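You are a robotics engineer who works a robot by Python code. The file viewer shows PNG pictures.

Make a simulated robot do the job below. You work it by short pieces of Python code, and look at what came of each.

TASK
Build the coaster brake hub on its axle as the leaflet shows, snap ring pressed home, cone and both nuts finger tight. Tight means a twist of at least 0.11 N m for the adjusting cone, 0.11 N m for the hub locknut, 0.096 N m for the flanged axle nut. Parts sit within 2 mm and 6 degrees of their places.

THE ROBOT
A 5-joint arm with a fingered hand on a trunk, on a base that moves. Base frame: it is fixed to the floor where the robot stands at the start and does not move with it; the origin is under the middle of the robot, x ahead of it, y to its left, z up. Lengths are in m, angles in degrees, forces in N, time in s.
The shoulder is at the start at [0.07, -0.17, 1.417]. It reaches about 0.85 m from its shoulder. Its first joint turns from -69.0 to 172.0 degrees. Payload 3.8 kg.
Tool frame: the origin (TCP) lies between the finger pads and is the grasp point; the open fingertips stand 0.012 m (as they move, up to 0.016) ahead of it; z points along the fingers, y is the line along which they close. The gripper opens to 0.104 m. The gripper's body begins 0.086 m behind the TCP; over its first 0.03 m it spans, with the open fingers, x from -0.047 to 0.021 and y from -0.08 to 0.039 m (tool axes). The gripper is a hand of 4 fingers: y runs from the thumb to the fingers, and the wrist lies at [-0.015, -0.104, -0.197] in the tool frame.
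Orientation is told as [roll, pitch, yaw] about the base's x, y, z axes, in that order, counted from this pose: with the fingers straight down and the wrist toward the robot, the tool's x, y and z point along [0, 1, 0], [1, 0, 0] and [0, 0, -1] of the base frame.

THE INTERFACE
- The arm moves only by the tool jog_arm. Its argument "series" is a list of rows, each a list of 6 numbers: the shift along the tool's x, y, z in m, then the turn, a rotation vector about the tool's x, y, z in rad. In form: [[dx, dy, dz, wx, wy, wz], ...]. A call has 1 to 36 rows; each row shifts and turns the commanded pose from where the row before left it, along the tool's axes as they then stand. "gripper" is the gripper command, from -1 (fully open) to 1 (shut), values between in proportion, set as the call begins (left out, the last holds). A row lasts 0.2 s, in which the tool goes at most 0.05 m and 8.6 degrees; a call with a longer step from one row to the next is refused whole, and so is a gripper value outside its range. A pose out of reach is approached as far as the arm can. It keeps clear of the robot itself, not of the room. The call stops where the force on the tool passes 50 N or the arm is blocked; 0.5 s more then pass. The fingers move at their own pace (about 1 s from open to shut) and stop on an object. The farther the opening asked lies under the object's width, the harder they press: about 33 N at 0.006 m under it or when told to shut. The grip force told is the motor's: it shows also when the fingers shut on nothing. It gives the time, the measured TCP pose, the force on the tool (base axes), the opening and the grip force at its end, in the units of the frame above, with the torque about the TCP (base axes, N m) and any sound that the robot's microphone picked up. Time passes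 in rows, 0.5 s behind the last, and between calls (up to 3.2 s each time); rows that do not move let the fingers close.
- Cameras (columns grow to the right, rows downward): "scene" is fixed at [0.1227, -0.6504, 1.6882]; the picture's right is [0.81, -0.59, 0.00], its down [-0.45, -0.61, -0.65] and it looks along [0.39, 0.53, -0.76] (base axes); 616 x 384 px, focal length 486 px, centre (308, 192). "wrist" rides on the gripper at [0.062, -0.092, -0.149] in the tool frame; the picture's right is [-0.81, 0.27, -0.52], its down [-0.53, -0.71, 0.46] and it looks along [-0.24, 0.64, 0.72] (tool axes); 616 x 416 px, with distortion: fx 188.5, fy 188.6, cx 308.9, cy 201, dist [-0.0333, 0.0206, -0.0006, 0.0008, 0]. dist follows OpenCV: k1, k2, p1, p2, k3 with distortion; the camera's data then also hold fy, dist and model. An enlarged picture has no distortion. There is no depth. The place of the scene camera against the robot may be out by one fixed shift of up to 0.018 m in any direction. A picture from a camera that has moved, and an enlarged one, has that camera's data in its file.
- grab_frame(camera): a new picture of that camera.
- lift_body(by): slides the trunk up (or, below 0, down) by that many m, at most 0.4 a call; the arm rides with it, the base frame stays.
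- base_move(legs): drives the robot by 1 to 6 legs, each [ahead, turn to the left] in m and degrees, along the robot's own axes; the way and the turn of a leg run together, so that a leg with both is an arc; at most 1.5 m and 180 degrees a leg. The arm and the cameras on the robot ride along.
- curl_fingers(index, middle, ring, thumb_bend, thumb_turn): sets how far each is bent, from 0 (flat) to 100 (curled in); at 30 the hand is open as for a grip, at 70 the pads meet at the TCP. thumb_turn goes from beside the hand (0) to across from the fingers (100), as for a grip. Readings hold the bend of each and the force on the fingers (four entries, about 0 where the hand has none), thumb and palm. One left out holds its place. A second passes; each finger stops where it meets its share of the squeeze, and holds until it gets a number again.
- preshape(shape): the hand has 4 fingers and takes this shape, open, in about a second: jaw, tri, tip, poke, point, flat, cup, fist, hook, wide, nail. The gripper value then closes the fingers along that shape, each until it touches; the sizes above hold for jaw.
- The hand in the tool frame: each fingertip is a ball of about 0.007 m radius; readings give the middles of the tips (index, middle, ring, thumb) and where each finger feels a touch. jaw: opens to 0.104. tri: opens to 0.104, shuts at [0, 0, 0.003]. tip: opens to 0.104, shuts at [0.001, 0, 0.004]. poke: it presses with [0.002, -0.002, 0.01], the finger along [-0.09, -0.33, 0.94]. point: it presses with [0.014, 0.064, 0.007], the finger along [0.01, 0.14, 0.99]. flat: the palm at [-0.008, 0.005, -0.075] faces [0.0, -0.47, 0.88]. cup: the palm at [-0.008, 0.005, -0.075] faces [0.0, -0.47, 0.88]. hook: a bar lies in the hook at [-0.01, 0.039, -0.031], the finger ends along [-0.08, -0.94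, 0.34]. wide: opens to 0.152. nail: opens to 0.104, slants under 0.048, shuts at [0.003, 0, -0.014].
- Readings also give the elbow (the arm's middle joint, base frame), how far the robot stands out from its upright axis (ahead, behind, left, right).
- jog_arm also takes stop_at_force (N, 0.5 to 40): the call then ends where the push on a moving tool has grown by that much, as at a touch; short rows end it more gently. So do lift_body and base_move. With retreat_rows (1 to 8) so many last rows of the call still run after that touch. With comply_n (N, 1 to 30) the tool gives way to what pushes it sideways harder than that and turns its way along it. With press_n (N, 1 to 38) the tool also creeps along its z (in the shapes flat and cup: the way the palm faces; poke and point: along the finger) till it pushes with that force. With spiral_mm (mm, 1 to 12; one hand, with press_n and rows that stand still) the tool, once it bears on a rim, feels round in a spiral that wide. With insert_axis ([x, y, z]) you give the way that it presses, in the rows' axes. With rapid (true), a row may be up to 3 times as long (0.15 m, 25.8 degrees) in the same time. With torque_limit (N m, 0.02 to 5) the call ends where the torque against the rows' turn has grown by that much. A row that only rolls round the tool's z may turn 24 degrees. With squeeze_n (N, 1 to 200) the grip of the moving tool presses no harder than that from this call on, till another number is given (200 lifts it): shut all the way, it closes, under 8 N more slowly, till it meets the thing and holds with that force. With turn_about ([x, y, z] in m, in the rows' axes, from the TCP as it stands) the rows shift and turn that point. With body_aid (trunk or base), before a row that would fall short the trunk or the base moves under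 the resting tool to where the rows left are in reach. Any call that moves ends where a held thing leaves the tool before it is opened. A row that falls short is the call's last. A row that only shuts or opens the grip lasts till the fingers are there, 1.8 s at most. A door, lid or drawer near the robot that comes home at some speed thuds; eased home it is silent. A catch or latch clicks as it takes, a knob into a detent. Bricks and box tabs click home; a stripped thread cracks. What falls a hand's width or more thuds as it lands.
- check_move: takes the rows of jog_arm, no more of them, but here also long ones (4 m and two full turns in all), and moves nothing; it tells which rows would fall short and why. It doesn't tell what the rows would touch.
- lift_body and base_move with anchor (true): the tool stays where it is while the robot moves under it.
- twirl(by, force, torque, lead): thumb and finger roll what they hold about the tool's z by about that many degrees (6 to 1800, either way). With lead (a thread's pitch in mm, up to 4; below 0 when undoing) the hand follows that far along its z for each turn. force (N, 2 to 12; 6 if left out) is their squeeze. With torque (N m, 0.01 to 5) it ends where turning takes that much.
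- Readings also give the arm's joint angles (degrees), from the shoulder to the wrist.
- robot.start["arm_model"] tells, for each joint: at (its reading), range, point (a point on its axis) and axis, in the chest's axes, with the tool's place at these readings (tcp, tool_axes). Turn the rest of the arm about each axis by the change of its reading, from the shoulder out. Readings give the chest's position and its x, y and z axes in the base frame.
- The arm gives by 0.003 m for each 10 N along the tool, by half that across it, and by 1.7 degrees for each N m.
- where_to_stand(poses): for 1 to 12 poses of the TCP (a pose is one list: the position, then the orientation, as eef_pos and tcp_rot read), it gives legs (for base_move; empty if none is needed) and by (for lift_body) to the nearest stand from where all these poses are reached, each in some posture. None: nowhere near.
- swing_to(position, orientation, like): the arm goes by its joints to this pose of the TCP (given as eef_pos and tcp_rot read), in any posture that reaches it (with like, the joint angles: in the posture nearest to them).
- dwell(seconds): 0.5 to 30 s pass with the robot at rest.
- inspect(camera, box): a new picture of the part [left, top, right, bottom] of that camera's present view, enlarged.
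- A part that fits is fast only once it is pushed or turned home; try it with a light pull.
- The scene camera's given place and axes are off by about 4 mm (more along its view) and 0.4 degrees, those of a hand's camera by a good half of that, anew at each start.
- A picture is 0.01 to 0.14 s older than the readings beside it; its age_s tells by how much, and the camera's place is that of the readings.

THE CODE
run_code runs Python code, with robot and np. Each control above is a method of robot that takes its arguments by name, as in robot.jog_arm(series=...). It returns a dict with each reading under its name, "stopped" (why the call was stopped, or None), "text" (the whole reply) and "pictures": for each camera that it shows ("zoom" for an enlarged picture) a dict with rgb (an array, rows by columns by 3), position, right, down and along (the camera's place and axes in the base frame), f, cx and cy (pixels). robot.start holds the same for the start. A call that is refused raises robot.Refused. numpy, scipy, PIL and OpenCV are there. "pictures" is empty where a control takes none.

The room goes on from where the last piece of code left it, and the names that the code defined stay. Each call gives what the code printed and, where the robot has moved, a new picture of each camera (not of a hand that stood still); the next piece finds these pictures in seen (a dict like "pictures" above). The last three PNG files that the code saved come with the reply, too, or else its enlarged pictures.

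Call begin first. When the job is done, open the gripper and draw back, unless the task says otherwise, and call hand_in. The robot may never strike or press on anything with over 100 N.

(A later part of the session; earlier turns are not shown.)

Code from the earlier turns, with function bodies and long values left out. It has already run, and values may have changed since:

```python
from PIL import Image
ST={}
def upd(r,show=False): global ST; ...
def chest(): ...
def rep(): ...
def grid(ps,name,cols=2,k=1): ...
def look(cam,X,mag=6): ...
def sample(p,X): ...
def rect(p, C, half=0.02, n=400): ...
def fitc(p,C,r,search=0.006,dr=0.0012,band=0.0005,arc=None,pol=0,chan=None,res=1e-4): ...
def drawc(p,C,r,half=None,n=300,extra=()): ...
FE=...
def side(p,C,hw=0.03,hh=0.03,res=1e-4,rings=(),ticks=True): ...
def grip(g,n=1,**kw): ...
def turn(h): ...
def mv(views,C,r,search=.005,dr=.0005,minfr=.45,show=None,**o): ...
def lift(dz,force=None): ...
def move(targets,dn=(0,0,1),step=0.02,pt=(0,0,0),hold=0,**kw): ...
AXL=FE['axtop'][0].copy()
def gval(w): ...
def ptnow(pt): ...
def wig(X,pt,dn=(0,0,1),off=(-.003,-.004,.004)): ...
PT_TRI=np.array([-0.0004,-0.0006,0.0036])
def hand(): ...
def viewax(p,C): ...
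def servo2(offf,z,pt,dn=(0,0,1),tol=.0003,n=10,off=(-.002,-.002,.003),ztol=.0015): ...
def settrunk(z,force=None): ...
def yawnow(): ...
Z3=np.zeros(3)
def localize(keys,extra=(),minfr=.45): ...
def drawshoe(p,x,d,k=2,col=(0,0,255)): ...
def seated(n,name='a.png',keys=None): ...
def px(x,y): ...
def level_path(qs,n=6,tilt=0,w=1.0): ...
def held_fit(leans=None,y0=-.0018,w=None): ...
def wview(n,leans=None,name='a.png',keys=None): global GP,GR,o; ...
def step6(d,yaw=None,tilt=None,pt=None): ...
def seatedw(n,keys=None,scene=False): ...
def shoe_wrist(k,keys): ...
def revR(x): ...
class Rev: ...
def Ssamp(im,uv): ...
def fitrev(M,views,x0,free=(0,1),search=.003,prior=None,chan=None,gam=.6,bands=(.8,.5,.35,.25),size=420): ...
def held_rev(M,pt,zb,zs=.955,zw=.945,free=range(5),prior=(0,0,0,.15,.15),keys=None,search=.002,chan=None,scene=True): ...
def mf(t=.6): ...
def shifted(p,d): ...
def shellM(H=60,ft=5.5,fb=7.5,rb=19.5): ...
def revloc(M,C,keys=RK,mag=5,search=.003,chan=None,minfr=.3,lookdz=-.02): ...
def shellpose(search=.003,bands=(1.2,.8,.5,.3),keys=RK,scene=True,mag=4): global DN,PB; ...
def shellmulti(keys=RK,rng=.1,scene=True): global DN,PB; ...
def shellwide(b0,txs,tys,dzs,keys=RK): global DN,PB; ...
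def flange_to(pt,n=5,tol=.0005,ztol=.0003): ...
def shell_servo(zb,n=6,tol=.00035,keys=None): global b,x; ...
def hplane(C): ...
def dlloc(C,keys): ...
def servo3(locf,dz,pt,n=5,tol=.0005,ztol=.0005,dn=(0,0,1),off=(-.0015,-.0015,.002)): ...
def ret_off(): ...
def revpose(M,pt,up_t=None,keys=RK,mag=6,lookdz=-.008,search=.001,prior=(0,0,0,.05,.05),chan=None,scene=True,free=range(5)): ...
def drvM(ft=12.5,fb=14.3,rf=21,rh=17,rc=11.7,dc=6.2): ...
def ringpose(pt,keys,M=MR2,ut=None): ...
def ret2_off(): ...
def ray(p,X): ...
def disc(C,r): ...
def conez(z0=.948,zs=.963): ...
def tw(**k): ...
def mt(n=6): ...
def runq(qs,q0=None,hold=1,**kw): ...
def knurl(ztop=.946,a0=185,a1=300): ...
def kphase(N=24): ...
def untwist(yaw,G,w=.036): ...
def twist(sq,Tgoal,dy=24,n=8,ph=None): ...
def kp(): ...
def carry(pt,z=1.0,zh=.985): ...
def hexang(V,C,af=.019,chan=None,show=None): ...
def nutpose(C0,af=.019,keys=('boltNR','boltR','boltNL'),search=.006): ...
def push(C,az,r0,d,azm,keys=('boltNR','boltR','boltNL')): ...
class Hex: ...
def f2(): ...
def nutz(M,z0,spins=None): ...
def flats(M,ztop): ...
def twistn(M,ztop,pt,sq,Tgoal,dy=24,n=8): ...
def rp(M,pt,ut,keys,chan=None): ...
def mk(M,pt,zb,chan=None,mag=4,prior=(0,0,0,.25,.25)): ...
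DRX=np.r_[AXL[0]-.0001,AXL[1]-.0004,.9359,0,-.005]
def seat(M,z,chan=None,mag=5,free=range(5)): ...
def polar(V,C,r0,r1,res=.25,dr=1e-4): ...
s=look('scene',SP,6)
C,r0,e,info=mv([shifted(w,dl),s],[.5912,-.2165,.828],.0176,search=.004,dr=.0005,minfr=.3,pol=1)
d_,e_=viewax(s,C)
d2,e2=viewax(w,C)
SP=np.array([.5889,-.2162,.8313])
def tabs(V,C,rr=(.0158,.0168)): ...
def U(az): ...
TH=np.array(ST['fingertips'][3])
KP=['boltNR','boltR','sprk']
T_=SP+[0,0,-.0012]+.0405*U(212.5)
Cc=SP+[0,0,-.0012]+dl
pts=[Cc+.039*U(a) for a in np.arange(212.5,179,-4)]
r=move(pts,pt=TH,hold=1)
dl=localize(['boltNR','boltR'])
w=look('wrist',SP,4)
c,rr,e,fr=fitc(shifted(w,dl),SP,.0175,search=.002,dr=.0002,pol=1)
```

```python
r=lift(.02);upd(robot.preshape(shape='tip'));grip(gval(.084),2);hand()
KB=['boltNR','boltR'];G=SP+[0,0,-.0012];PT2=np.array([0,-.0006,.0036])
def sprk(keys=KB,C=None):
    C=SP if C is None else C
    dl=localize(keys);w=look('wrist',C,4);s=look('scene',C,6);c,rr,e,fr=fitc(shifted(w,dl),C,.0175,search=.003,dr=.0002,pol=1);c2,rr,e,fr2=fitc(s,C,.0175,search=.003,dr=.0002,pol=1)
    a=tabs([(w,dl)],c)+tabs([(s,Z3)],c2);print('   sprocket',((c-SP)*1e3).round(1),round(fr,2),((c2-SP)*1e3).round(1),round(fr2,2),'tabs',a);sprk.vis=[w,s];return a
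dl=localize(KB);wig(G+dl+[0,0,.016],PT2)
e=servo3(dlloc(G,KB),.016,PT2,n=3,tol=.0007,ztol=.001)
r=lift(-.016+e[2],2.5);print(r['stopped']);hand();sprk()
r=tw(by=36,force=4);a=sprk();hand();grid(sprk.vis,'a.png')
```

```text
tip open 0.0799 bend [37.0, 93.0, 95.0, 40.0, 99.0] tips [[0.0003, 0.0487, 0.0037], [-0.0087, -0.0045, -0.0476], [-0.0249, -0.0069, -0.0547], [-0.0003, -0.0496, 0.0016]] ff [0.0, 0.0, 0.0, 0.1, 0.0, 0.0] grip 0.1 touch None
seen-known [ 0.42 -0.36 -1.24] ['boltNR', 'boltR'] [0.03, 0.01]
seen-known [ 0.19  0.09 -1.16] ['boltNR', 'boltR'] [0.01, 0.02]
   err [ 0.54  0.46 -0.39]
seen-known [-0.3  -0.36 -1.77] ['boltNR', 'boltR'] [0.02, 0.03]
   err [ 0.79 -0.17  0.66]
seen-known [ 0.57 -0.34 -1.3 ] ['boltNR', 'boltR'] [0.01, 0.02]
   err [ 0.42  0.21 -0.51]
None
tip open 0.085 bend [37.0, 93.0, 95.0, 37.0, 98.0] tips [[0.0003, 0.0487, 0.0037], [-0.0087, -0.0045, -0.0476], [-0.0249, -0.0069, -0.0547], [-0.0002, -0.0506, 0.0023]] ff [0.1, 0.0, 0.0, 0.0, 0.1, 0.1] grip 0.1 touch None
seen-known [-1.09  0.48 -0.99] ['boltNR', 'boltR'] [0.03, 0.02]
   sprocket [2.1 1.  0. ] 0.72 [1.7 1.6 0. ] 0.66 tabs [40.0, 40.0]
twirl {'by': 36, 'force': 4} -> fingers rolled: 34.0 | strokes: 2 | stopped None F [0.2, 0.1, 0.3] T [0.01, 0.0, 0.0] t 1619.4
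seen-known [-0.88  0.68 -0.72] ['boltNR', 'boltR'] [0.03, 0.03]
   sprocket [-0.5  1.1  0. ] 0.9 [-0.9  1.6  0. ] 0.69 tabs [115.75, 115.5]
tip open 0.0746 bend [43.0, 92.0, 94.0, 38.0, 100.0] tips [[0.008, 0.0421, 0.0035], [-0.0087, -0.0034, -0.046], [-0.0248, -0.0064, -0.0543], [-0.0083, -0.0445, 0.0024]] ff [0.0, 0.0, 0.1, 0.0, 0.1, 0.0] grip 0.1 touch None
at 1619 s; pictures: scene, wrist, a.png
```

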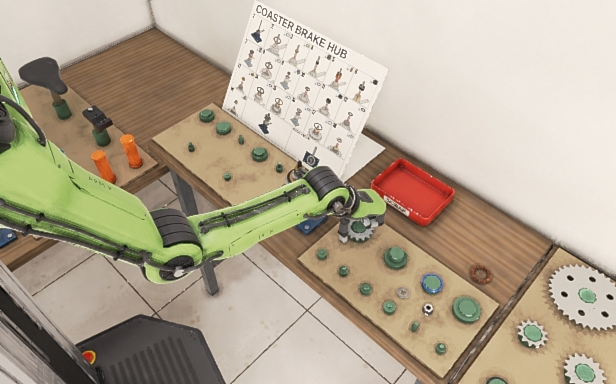

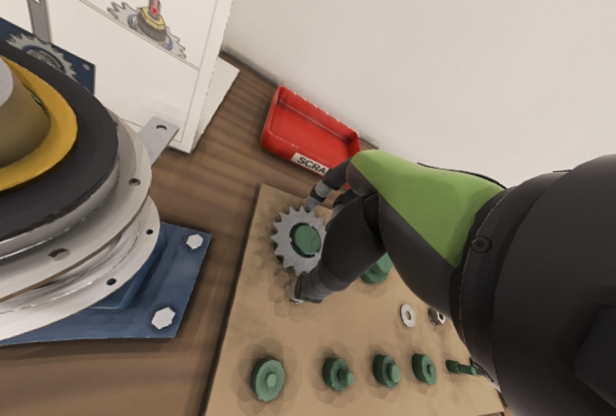

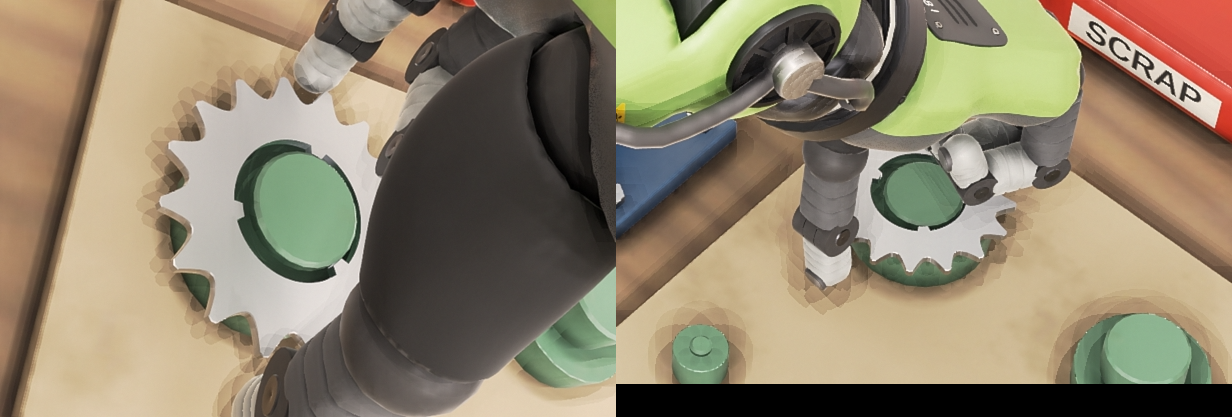

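```python
r=lift(.018);upd(robot.preshape(shape='tri'));grip(gval(.084),2);hand()
PT3=np.array([-.0003,-.0003,.0033]);G=SP+[-.0003,.0007,-.0012]
e=servo3(dlloc(G,KB),.016,PT3,n=3,tol=.0007,ztol=.001)
r=lift(-.016+e[2],2.5);print(r['stopped'])
e=servo3(dlloc(G,KB),0,PT3,n=4,tol=.0008,ztol=.0004,off=(-.0015,-.001,.002))
r=grip(1,3,squeeze_n=6);hand();sprk()
class Spr:
    def __init__(s,spin): s.spin=spin
    def edges(s,c):
        # spin: azimuth of a tab; teeth lie at tab-41.2+22.5k for the tab that began at 40
        th=np.radians(np.arange(0,360,3.));k=np.abs((np.degrees(th)-s.spin+60)%120-60)>10;th=th[k];Uu=np.c_[np.cos(th),np.sin(th),0*th];T=np.c_[-np.sin(th),np.cos(th),0*th]
        Pm=[Uu*.0175];Tm=[T]
        for a in np.radians(s.spin-41.2+22.5*np.arange(16)):
            for sg in (-1,1):
                for rr,da in ((.0345,2.0),(.033,3.6),(.0315,5.1),(.030,6.9),(.0288,11.25)):
                    if da>11 and sg<0: continue
                    b=a+sg*np.radians(da);e1=np.array([np.cos(b),np.sin(b),0]);e2=np.array([-np.sin(b),np.cos(b),0]);Pm.append([e1*rr]);t=e2 if da>11 else -e1+sg*.6*e2;Tm.append([t/np.linalg.norm(t)])
        Pm=np.vstack(Pm);return Pm,np.vstack(Tm),np.zeros(len(Pm),int)
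MSK=Spr(-4.4)
x,pt_,ut=revpose(MSK,PT3+[0,0,-.0012],None,keys=KB,lookdz=0,mag=3,search=.002,prior=(0,0,0,.1,.1));grid(fitrev.vis,'a.png')
```

```text
tri open 0.085 bend [38.0, 37.0, 95.0, 37.0, 98.0] tips [[0.0087, 0.0498, 0.0037], [-0.0089, 0.0497, 0.0043], [-0.0253, -0.0069, -0.055], [-0.0003, -0.0499, 0.0024]] ff [0.0, 0.0, 0.0, 0.1, 0.0, 0.0] grip 0.0 touch None
seen-known [ 0.74  1.69 -1.89] ['boltNR', 'boltR'] [0.07, 0.06]
   err [-0.74  1.27 -1.36]
seen-known [ 1.18  1.88 -2.31] ['boltNR', 'boltR'] [0.03, 0.03]
   err [ 0.48 -0.12 -0.44]
None
seen-known [ 0.17  0.43 -1.08] ['boltNR', 'boltR'] [0.06, 0.05]
   err [ 0.03  0.32 -0.39]
tri open 0.0628 bend [47.0, 46.0, 100.0, 45.0, 99.0] tips [[0.0084, 0.0371, 0.005], [-0.0088, 0.0376, 0.004], [-0.0253, -0.0064, -0.0653], [0.0004, -0.0404, 0.003]] ff [3.5, 3.1, 0.0, 0.0, 4.8, 0.1] grip 6.4 touch [[0.0081, 0.0318, 0.0035], [-0.0076, 0.0328, 0.0042], None, [0.0, -0.0347, 0.0029]]
seen-known [ 0.27  0.34 -0.65] ['boltNR', 'boltR'] [0.04, 0.04]
   sprocket [-0.6  1.   0. ] 0.74 [-0.9  1.4  0. ] 0.76 tabs [116.5, 116.5]
seen-known [ 0.27  0.34 -0.59] ['boltNR', 'boltR'] [0.04, 0.04]
   fit [0.57, 0.5] at [ 0.5879 -0.215   0.8317] tilt [-0.6  0.1] in tool [ 0.5 -1.6  1.8] up [0.8 0.3]
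at 1627 s; pictures: scene, wrist, a.png
```

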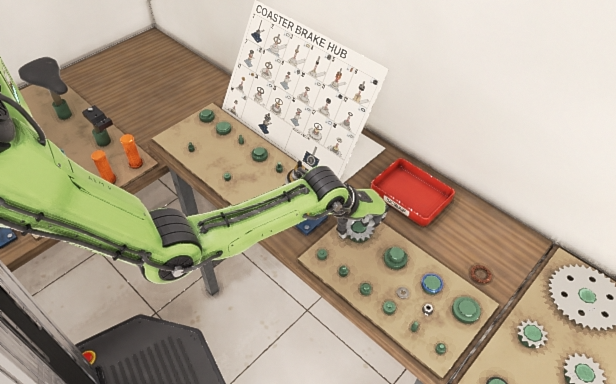

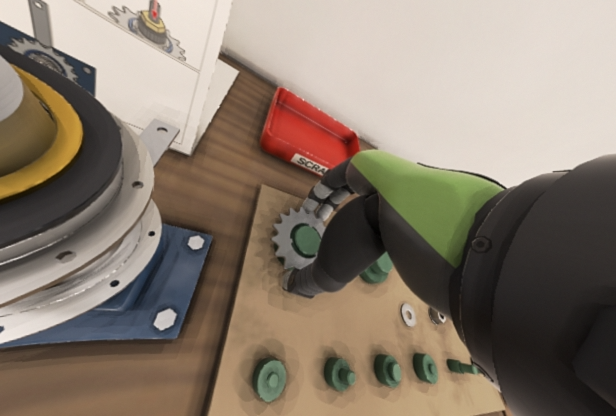

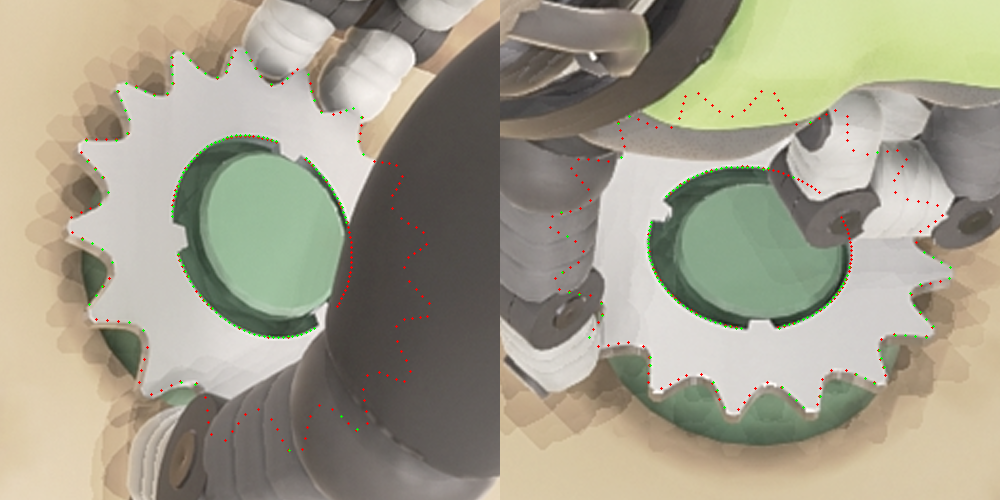

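```python
MSK.spin=-3.5
for d in (.003,.003,.006,.01):
    r=lift(d);hand();x,pt_,ut=revpose(MSK,pt_,ut,keys=KB,lookdz=0,mag=3,search=.001,prior=(0,0,0,.1,.1));print(r['stopped'])
    if r['stopped'] or pt_[2]>.004: break
print(tabs(revpose.V,x[:3]),yawnow(),mf());grid(fitrev.vis,'a.png')
```

```text
tri open 0.0628 bend [46.0, 46.0, 100.0, 45.0, 99.0] tips [[0.0095, 0.0379, 0.0043], [-0.0088, 0.0376, 0.004], [-0.0255, -0.0044, -0.0648], [0.0004, -0.0404, 0.003]] ff [3.7, 3.2, 0.1, 0.0, 4.6, 0.0] grip 6.1 touch [[0.0078, 0.0324, 0.0043], [-0.0075, 0.0326, 0.0041], None, [-0.0002, -0.0344, 0.0024]]
seen-known [-1.11  1.76 -1.03] ['boltNR', 'boltR'] [0.02, 0.04]
   fit [0.64, 0.51] at [ 0.5878 -0.215   0.8334] tilt [1.  0.3] in tool [ 0.5 -1.5  1.9] up [-0.8  0.5]
None
tri open 0.0625 bend [47.0, 46.0, 100.0, 45.0, 99.0] tips [[0.0095, 0.0364, 0.0044], [-0.0088, 0.0376, 0.004], [-0.0255, -0.0044, -0.0648], [0.0004, -0.0404, 0.003]] ff [3.1, 2.7, 0.0, 0.0, 5.9, 0.0] grip 6.6 touch [[0.0077, 0.0311, 0.0043], [-0.008, 0.0324, 0.0042], None, [-0.0006, -0.0349, 0.003]]
seen-known [ 0.2   1.38 -0.98] ['boltNR', 'boltR'] [0.03, 0.02]
   fit [0.57, 0.43] at [ 0.587  -0.2147  0.8376] tilt [ 1.4 -0.2] in tool [ 0.5 -1.9  2. ] up [-1.2  0.2]
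None
tri open 0.0625 bend [47.0, 46.0, 100.0, 45.0, 99.0] tips [[0.0095, 0.0364, 0.0044], [-0.0088, 0.0376, 0.004], [-0.0255, -0.0044, -0.0648], [0.0004, -0.0404, 0.003]] ff [3.2, 2.7, 0.1, 0.0, 5.8, 0.0] grip 6.4 touch [[0.0077, 0.0319, 0.0049], [-0.0084, 0.0335, 0.0039], None, [-0.0006, -0.0349, 0.0035]]
seen-known [-0.48  1.29 -0.76] ['boltNR', 'boltR'] [0.03, 0.03]
   fit [0.6, 0.44] at [ 0.587  -0.215   0.8435] tilt [ 1.2 -0.1] in tool [ 0.5 -1.9  2. ] up [-1.   0.2]
None
tri open 0.0625 bend [47.0, 46.0, 100.0, 45.0, 99.0] tips [[0.0095, 0.0364, 0.0044], [-0.0088, 0.0376, 0.004], [-0.0255, -0.0044, -0.0648], [0.0004, -0.0404, 0.003]] ff [3.1, 2.7, 0.0, 0.1, 5.7, 0.0] grip 5.8 touch [[0.0077, 0.0318, 0.0035], [-0.0083, 0.0335, 0.0036], None, [-0.0006, -0.0347, 0.0036]]
seen-known [-0.25  1.26 -0.94] ['boltNR', 'boltR'] [0.04, 0.04]
   fit [0.51, 0.42] at [ 0.5864 -0.2149  0.8539] tilt [ 1.5 -0.1] in tool [ 0.5 -2.   2. ] up [-1.3  0.2]
None
[116.5, 116.75] -5.694251141547827 [-0.18  0.25 -0.42]
at 1630 s; pictures: scene, wrist, a.png
```

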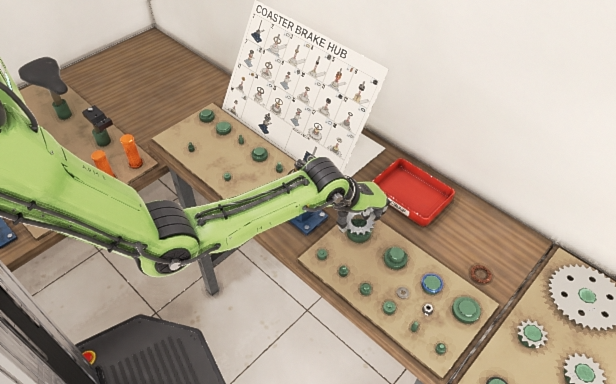

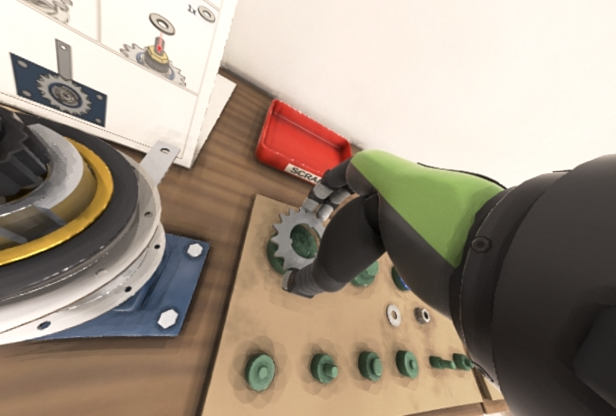

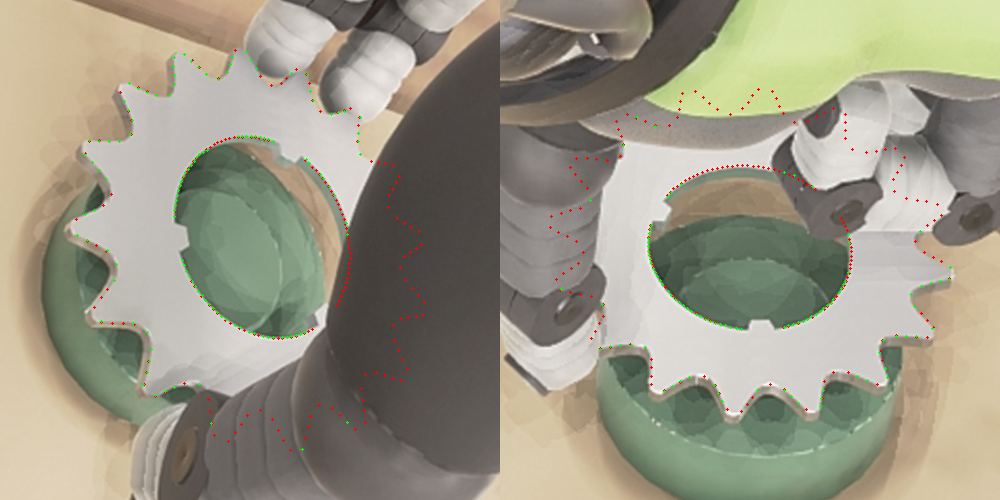

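```python
del FE['sprk']
PK_=np.array([.0005,-.002,.002])
carry(PK_,1.0,.985)
f=mk(MSK,PK_,-.0024,mag=3)
def f3():
    MSK.spin=yawnow()+f3.rel;o=f();a=tabs(f.V,f.x[:3]);f3.tab=float(np.mean([(v+30)%120-30 for v in a]));print('tabs',a,'yaw',round(yawnow(),1),end=' ');return o
f3.rel=2.3
print(f3()*1e3,-f.st['tl']);grid(f.vis,'a.png')
```

```text
chest [-0.0051 -0.0013  1.4485] heading 7.23 [-0.0046, 0.0041, 7.0]
t 1636.9 tcp [ 0.5231 -0.0914  0.9865] [-0.1  0.2  7. ] eef [ 0.5232 -0.0904  0.9882] q [  5.6   0.2 104.9 -73.7   0.2] F [0.8, 0.3, 0.3] open 0.0621 grip 6.6 
tri open 0.0621 bend [47.0, 46.0, 100.0, 45.0, 99.0] tips [[0.0095, 0.0364, 0.0044], [-0.0088, 0.0376, 0.004], [-0.0255, -0.0044, -0.0648], [0.0004, -0.0404, 0.003]] ff [3.0, 2.6, 0.1, 0.0, 5.7, 0.1] grip 6.6 touch [[0.0083, 0.0317, 0.0039], [-0.0083, 0.0329, 0.0043], None, [0.0001, -0.036, 0.0023]]
seen-known [ 0.27 -0.13 -1.24] ['boltNR', 'boltNL', 'boltFL'] [0.19, 0.15, 0.04]
    fit [0.56, 0.6] in tool [ 0.3 -1.7  2.1] tilt [0.4 0.6] z 0.9856 tabs [9.25, 8.5] yaw 7.0 [-0.2459  0.0343  0.    ] [ 0.0102 -0.006   0.9999]
at 1637 s; pictures: scene, wrist, a.png
```

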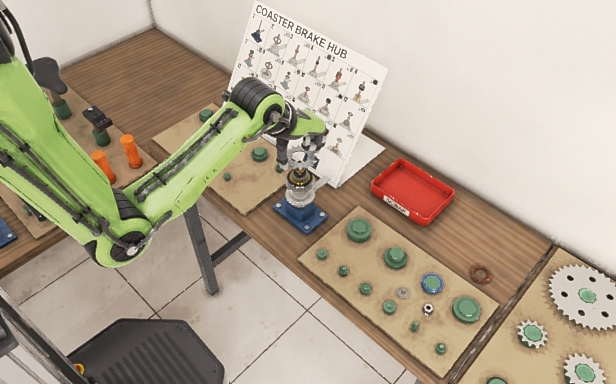

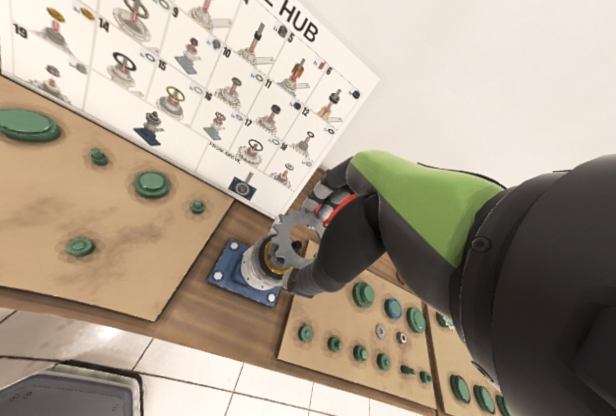

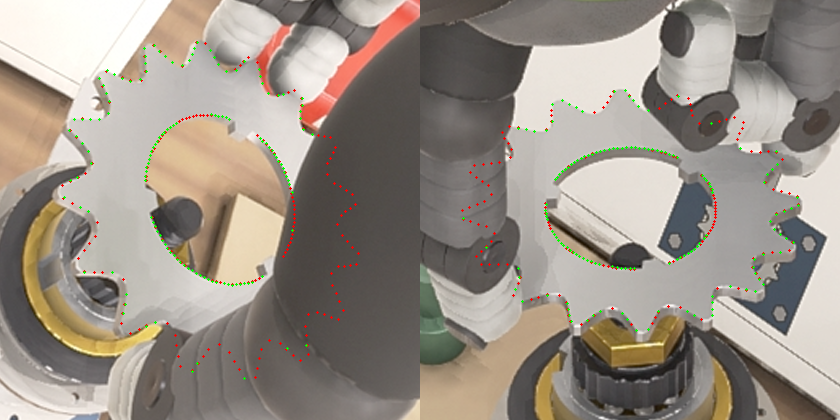

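```python
f3.rel=2.0;PK_=f.st['pt'].copy();dn=np.array([np.sin(np.radians(2.1)),-.004,1.]);dn/=np.linalg.norm(dn)
wig(ptnow(PK_)+[0,0,-.002],PK_,dn);o=f3();print(o*1e3)
if np.hypot(*o[:2])>.0012: o=servo2(f3,ptnow(PK_)[2],PK_,dn=dn,tol=.001,n=3)
r=lift(.9425-f.x[2],2.5);print(r['stopped']);hand()
o=servo2(f3,ptnow(PK_)[2],PK_,dn=dn,tol=.00025,n=8,off=(-.001,-.001,.002));grid(f.vis+[v[0] for v in f.V],'a.png')
Image.fromarray(np.vstack([polar(f.V,f.x[:3],.010,.022),polar(f.V,np.r_[DRX[:2],.9359],.010,.022)])).save('b.png')
```

```text
seen-known [ 0.5  -0.31 -1.38] ['boltNR', 'boltNL', 'boltFL'] [0.11, 0.06, 0.05]
    fit [0.56, 0.58] in tool [ 0.3 -1.6  2.4] tilt [-1.6 -0.6] z 0.984 tabs [13.25, 13.75] yaw 10.0 [-0.1025  1.4367  0.    ]
seen-known [ 0.52 -0.32 -1.46] ['boltNR', 'boltNL', 'boltFL'] [0.11, 0.06, 0.05]
    fit [0.53, 0.57] in tool [ 0.2 -1.6  2.5] tilt [-1.5 -0.6] z 0.984 tabs [13.0, 13.75] yaw 10.0   off [-0.11  1.41] z 0.9828
seen-known [ 0.19  0.05 -1.66] ['boltNR', 'boltNL', 'boltFL'] [0.13, 0.1, 0.08]
    fit [0.56, 0.61] in tool [ 0.3 -1.8  2.3] tilt [-1.7 -0.1] z 0.9836 tabs [12.25, 13.5] yaw 10.1   off [ 1.25 -0.72] z 0.982
seen-known [ 0.13  0.46 -1.53] ['boltNR', 'boltNL', 'boltFL'] [0.08, 0.1, 0.07]
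    fit [0.53, 0.62] in tool [ 0.3 -1.9  2.2] tilt [-1.6 -0. ] z 0.9848 tabs [13.0, 13.5] yaw 10.2   off [-0.61  0.33] z 0.9833
None
tri open 0.0621 bend [47.0, 46.0, 100.0, 45.0, 99.0] tips [[0.0095, 0.0364, 0.0044], [-0.0088, 0.0376, 0.004], [-0.0255, -0.0044, -0.0648], [0.0004, -0.0404, 0.003]] ff [3.2, 2.7, 0.1, 0.0, 5.6, 0.0] grip 5.7 touch [[0.0081, 0.0319, 0.0038], [-0.0072, 0.0333, 0.0043], None, [-0.0001, -0.0353, 0.0026]]
seen-known [-0.21 -0.6  -0.35] ['boltNR', 'boltNL', 'boltFL'] [0.19, 0.16, 0.14]
    fit [0.49, 0.64] in tool [ 0.3 -1.7  2.5] tilt [-1.6  0.1] z 0.9423 tabs [13.25, 13.25] yaw 10.2   off [-0.47  0.13] z 0.9423
seen-known [-0.45 -0.63 -0.2 ] ['boltNR', 'boltNL', 'boltFL'] [0.19, 0.2, 0.15]
    fit [0.47, 0.59] in tool [ 0.3 -1.7  2.4] tilt [-1.6 -0. ] z 0.9423 tabs [13.25, 13.25] yaw 10.2   off [-0.17  0.2 ] z 0.9423
seen-known [-0.22  0.05 -0.11] ['boltNR', 'boltNL', 'boltFL'] [0.11, 0.18, 0.13]
    fit [0.49, 0.58] in tool [ 0.3 -1.7  2.3] tilt [-1.3 -0.2] z 0.9429 tabs [12.5, 12.75] yaw 9.8   off [-1.03  0.63] z 0.9429
seen-known [-0.78 -0.2  -0.92] ['boltNR', 'boltNL', 'boltFL'] [0.14, 0.15, 0.06]
    fit [0.45, 0.56] in tool [ 0.3 -1.7  2.5] tilt [-1.3 -0.3] z 0.9425 tabs [13.0, 13.0] yaw 10.2   off [ 0.46 -0.16] z 0.942
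seen-known [-0.51 -0.46 -0.47] ['boltNR', 'boltNL', 'boltFL'] [0.13, 0.17, 0.12]
    fit [0.48, 0.6] in tool [ 0.3 -1.7  2.4] tilt [-1.6 -0.3] z 0.9431 tabs [13.25, 13.25] yaw 10.2   off [-0.12 -0.  ] z 0.943
at 1646 s; pictures: scene, wrist, a.png, b.png
```

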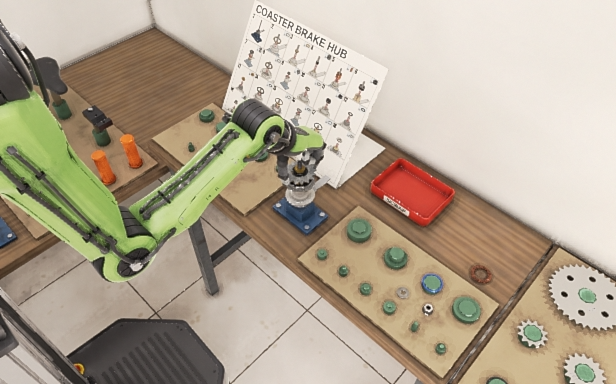

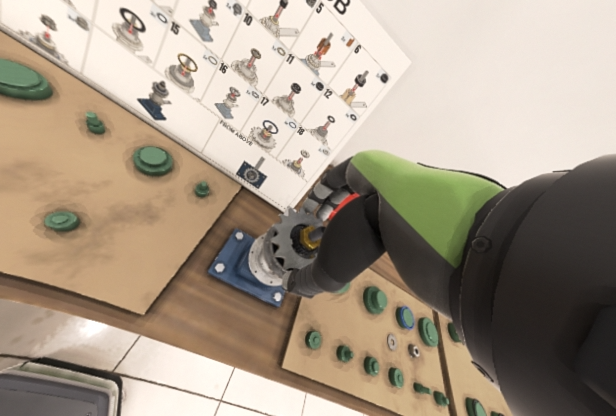

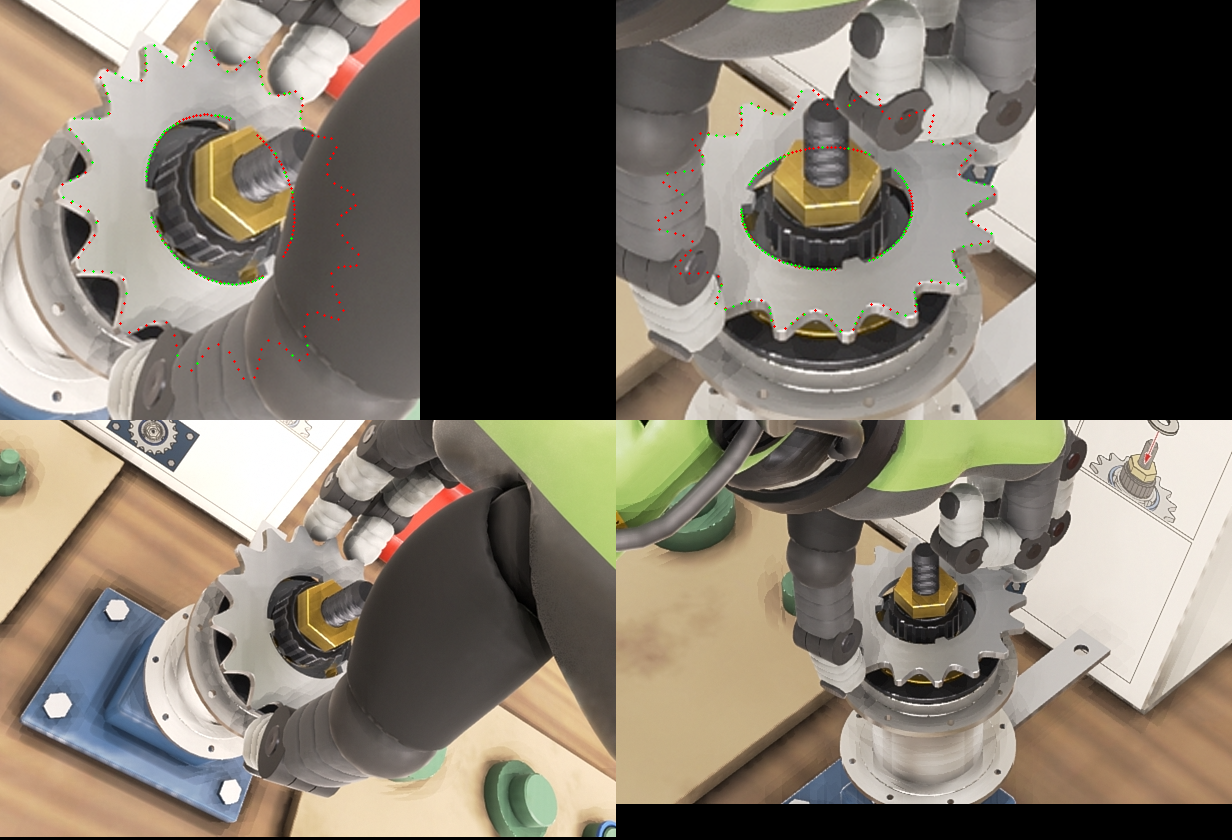

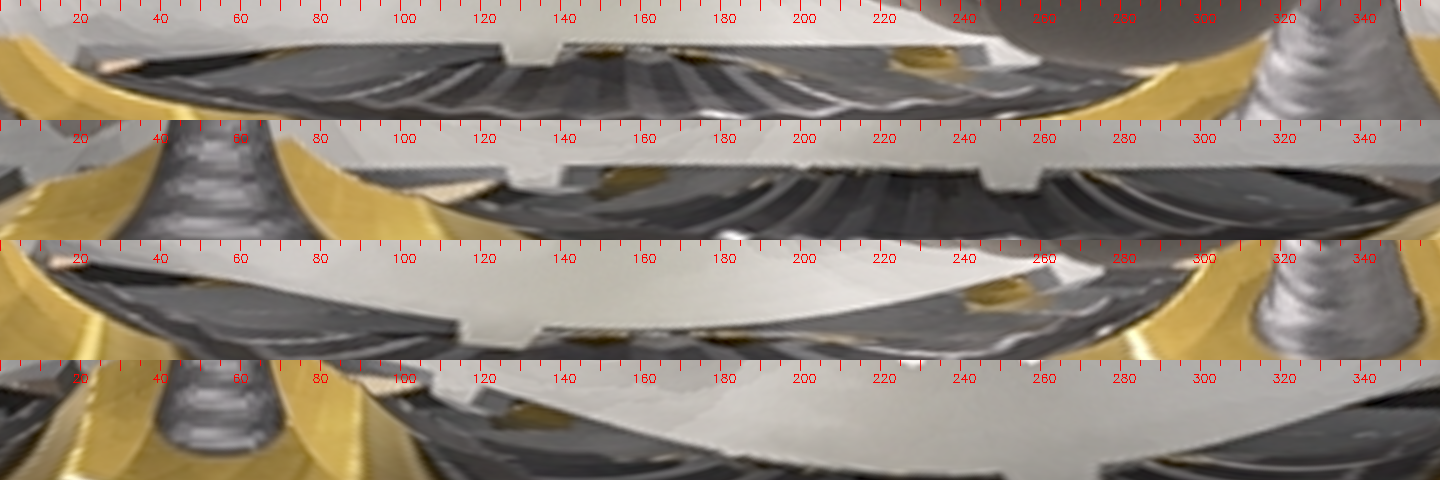

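```python
r=lift(-.0075,2.5);print(r['stopped']);hand();print(f3()*1e3)
if not r['stopped'] and np.abs(f.x[3:]).max()<.06:
    r=lift(.9300-f.x[2],2.5);print(r['stopped']);hand();print(f3()*1e3,mf())
grid(f.vis+[v[0] for v in f.V],'a.png')
```

```text
None
tri open 0.0621 bend [47.0, 46.0, 100.0, 45.0, 99.0] tips [[0.0095, 0.0364, 0.0044], [-0.0088, 0.0376, 0.004], [-0.0255, -0.0044, -0.0648], [0.0004, -0.0404, 0.003]] ff [3.1, 2.7, 0.0, 0.0, 5.6, 0.0] grip 5.7 touch [[0.0072, 0.032, 0.0039], [-0.0081, 0.0329, 0.0037], None, [0.0, -0.0347, 0.0028]]
seen-known [ 1.36 -0.55 -1.27] ['boltNR', 'boltNL', 'boltFL'] [0.19, 0.15, 0.12]
    fit [0.48, 0.39] in tool [ 0.3 -1.8  2.3] tilt [-1.6 -0.2] z 0.9357 tabs [14.0, 113.25] yaw 10.2 [-0.2457 -0.1619 -0.    ]
None
tri open 0.0621 bend [47.0, 46.0, 100.0, 45.0, 99.0] tips [[0.0095, 0.0364, 0.0044], [-0.0088, 0.0376, 0.004], [-0.0255, -0.0044, -0.0648], [0.0004, -0.0404, 0.003]] ff [2.9, 2.6, 0.0, 0.1, 5.9, 0.1] grip 6.2 touch [[0.0081, 0.0321, 0.0039], [-0.0086, 0.0317, 0.0038], None, [0.0002, -0.035, 0.003]]
seen-known [-0.36  0.24 -1.35] ['boltNR', 'boltNL', 'boltFL'] [0.08, 0.07, 0.05]
    fit [0.38, 0.45] in tool [ 0.4 -1.8  2.1] tilt [ 0.  -0.1] z 0.9307 tabs [12.5, 80.25] yaw 10.1 [-0.0734 -0.2408 -0.    ] [-0.58  0.23  1.03]
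at 1648 s; pictures: scene, wrist, a.png
```

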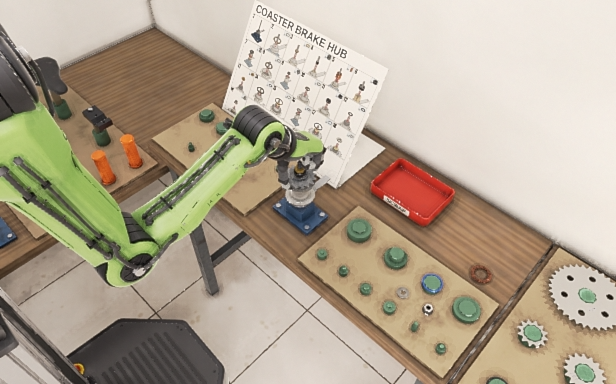

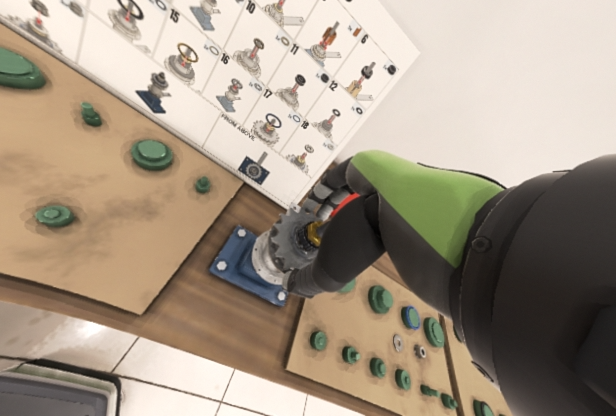

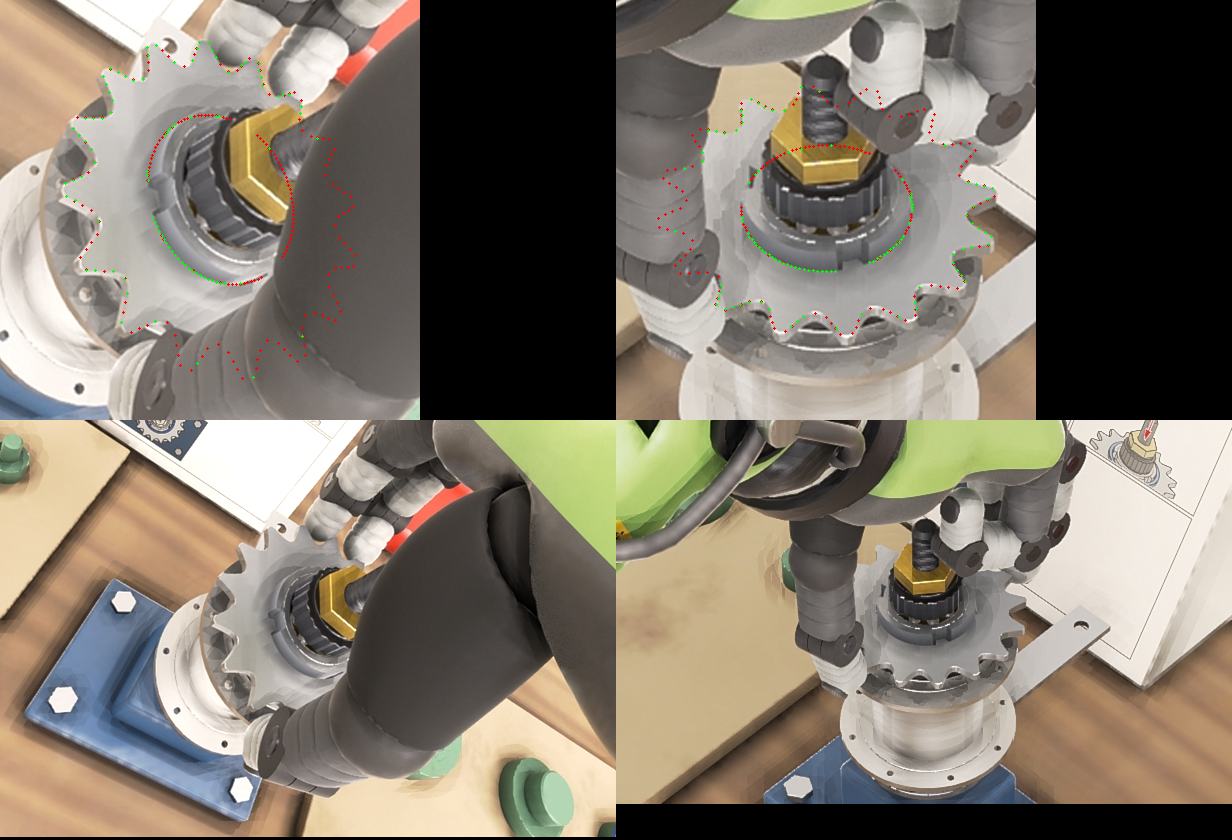

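```python
r=grip(gval(.08),2);hand()
r=lift(.075,3);print(r['stopped']);MSK.spin=12.6
x=seat(MSK,.9305,mag=4);SKX=x.copy()
```

```text
tri open 0.08 bend [39.0, 39.0, 95.0, 39.0, 98.0] tips [[0.0092, 0.047, 0.0033], [-0.0091, 0.0466, 0.0042], [-0.0246, -0.0068, -0.0562], [-0.0003, -0.0483, 0.0029]] ff [0.0, 0.0, 0.0, 0.1, 0.0, 0.0] grip 0.1 touch None
None
seen-known [-0.14  1.42 -1.86] ['boltNR', 'boltNL', 'boltFL'] [0.08, 0.08, 0.05]
[0.56, 0.6] [-0.34 -0.87] 0.931 [ 0.3 -0.1]
at 1655 s; pictures: scene, wrist, a.png
```

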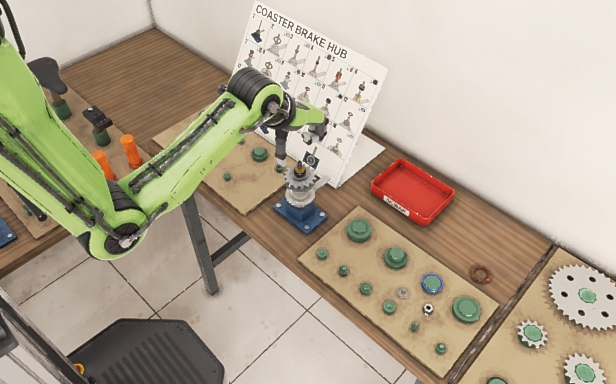

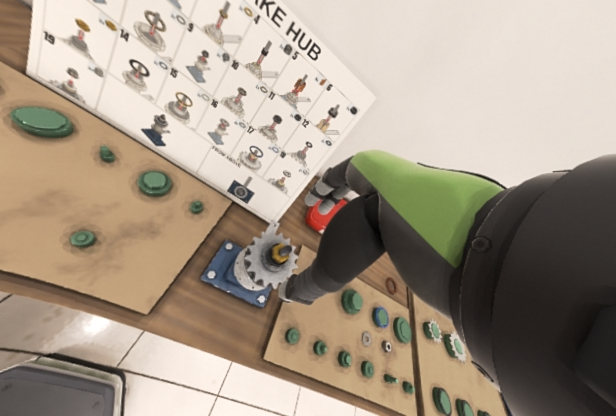

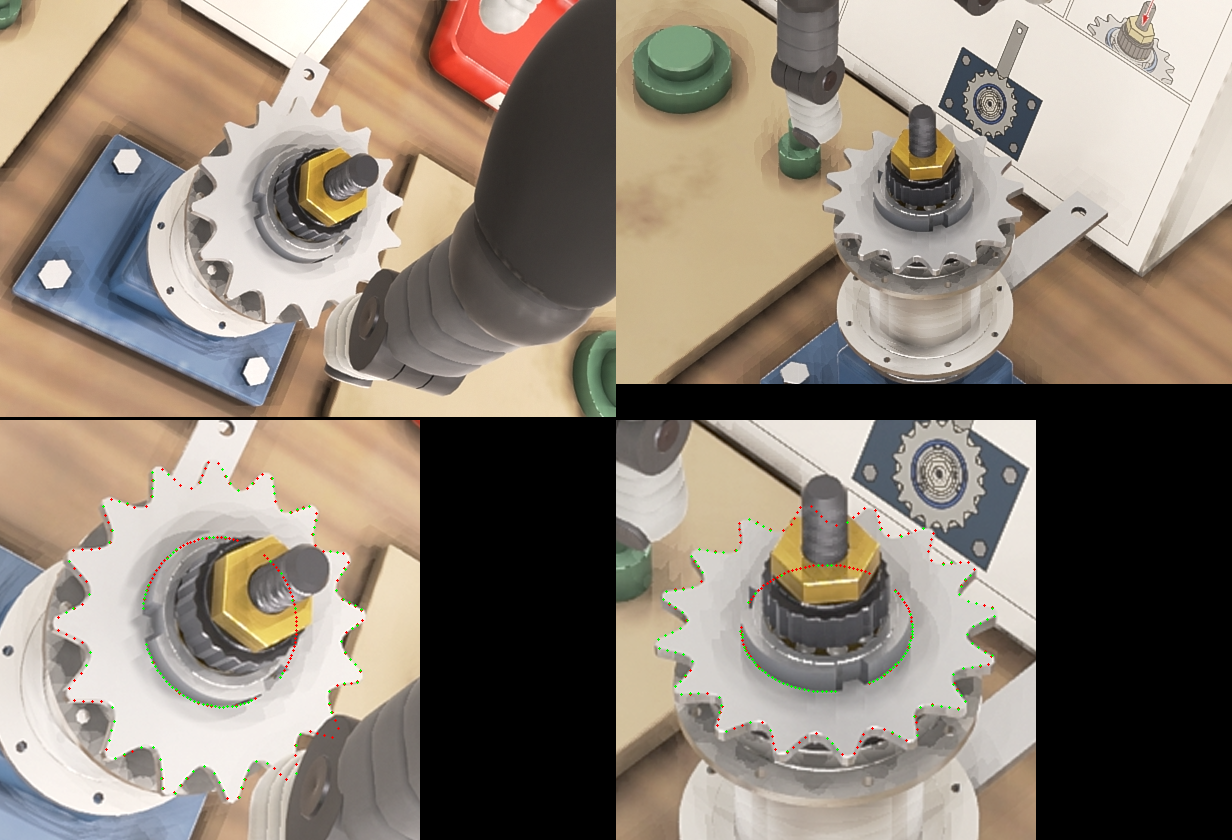

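```python
SN=np.array([.62,-.404,.8235])
grip(gval(.053),2,squeeze_n=3);move([np.r_[AXL[:2],1.01]],pt=PT_TRI)
turn(hplane(SN));r=upd(robot.base_move(legs=[[.10,0]]));print(r['stopped'],r['robot x, y, heading'],chest()[0])
move([np.r_[SN[:2]+[-.028,.011],1.0]],pt=PT_TRI);settrunk(1.38,5);move([np.r_[SN[:2]+[-.028,.011],.895]],pt=PT_TRI,hold=1);rep()
localize.last=np.zeros(3);dl=localize(['swasher','fnut'])
w=look('wrist',SN,5);s=look('scene',SN,6)
grid([side(shifted(w,dl),SN,.03,.03,1e-4),side(s,SN,.03,.03,1e-4),rect(shifted(w,dl),SN,.03,600),rect(s,SN,.03,600)],'a.png')
```

```text
chest [-0.0052 -0.0005  1.4675] heading -20.87 [-0.0048, 0.001, -20.8]
None [0.0863, -0.0332, -20.5] [ 0.0851 -0.036   1.4679]
t 1669.6 tcp [ 0.5923 -0.3925  0.8971] [ -0.1   0.2 -20.8] eef [ 0.5927 -0.3946  0.8973] q [ 19.6   0.1  81.  -63.8   0. ] F [0.0, 0.0, 0.8] open 0.0529 grip 0.0 
seen-known [ 0.21  2.88 -0.92] ['swasher'] [0.03]
at 1670 s; pictures: scene, wrist, a.png
```

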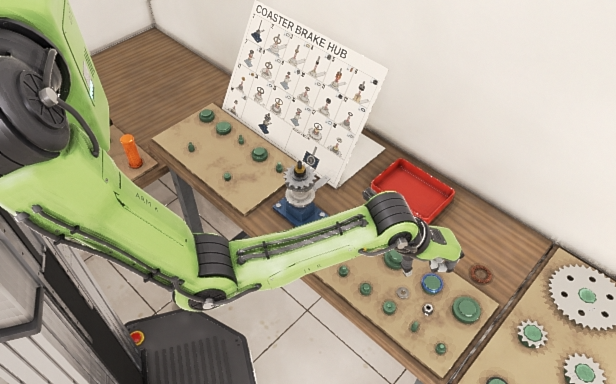

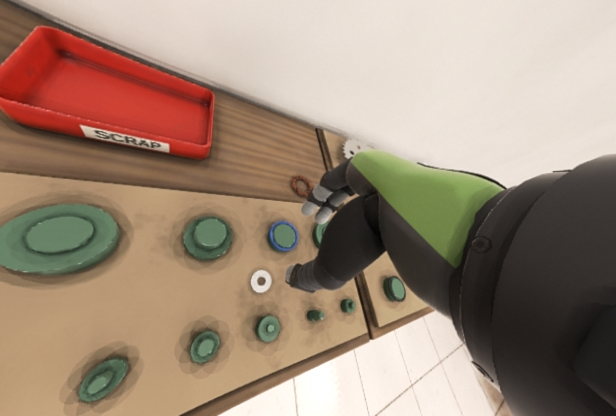

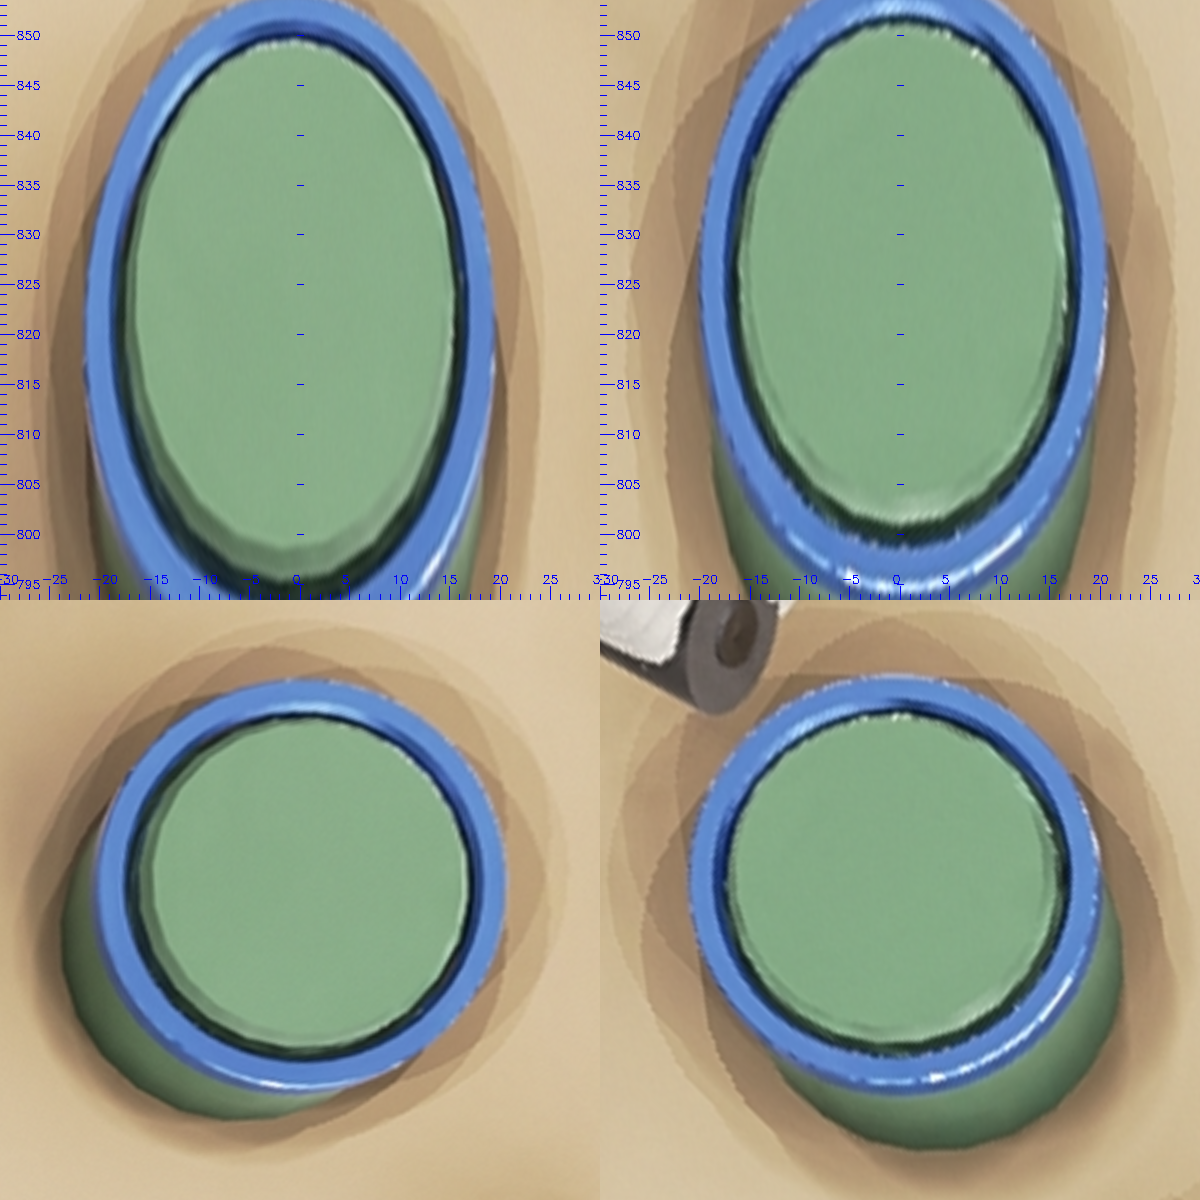

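```python
ims=[]
for k,C,r0,o_ in (('pegC',np.array([.5165,-.3915,.8218]),.0113,{'chan':(0,1,0),'pol':0}),('srboss',np.array([.5075,-.3329,.8268]),.006,{'chan':(0,1,0),'pol':-1}),('snboss',np.array([.6215,-.4035,.8248]),.0163,{'pol':-1})):
    p=look('scene',C);c,rr,e,fr=fitc(p,C,r0,search=.005,dr=.0008,**o_);print(k,c.round(4),round(rr*1e3,2),round(fr,2));ims.append(drawc(p,c,rr,n=250));FE[k]=(c,rr,o_)
    p=shifted(look('wrist',C),dl);c,rr,e,fr=fitc(p,c,r0,search=.005,dr=.0008,**o_);print('  wrist',c.round(4),round(rr*1e3,2),round(fr,2));ims.append(drawc(p,c,rr,n=250))
KN=['swasher','pegC','srboss','snboss'];dl=localize(KN)
V=[(w,dl),(s,Z3)];b=[]
for ro in (20.1,20.4):
  for ri in (17.3,17.6):
    for th in (.8,1.,1.25):
        M=Rev([(ri,th),(ro,th),(ro,-th),(ri,-th)],use=[0,1,2,3],sil=[]);x=fitrev(M,V,np.r_[FE['snboss'][0][:2],.8222+th*1e-3,0,0],free=(0,1,2),search=.001,chan=(-1,0,1));b.append((round(sum(fitrev.fr),2),ri,ro,th,x[:3].round(4).tolist()))
b.sort(reverse=True);print(*b[:4],sep='\n');grid(ims,'b.png',6)
```

```text
pegC [ 0.5176 -0.3912  0.8218] 11.44 0.83
  wrist [ 0.5176 -0.3914  0.8218] 11.28 0.87
srboss [ 0.5074 -0.3331  0.8268] 6.16 0.67
  wrist [ 0.5077 -0.333   0.8268] 6.18 1.0
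snboss [ 0.6214 -0.4036  0.8248] 16.38 0.99
  wrist [ 0.6212 -0.4037  0.8248] 16.33 1.0
seen-known [ 0.3   2.7  -1.26] ['swasher', 'pegC', 'srboss', 'snboss'] [0.08, 0.22, 0.26, 0.08]
(1.19, 17.3, 20.4, 0.8, [0.6212, -0.4037, 0.8238])
(1.16, 17.3, 20.4, 1.0, [0.6212, -0.4036, 0.8237])
(1.09, 17.6, 20.4, 1.0, [0.6212, -0.4037, 0.8238])
(0.99, 17.6, 20.4, 0.8, [0.6212, -0.4037, 0.8239])
at 1670 s; pictures: b.png
```

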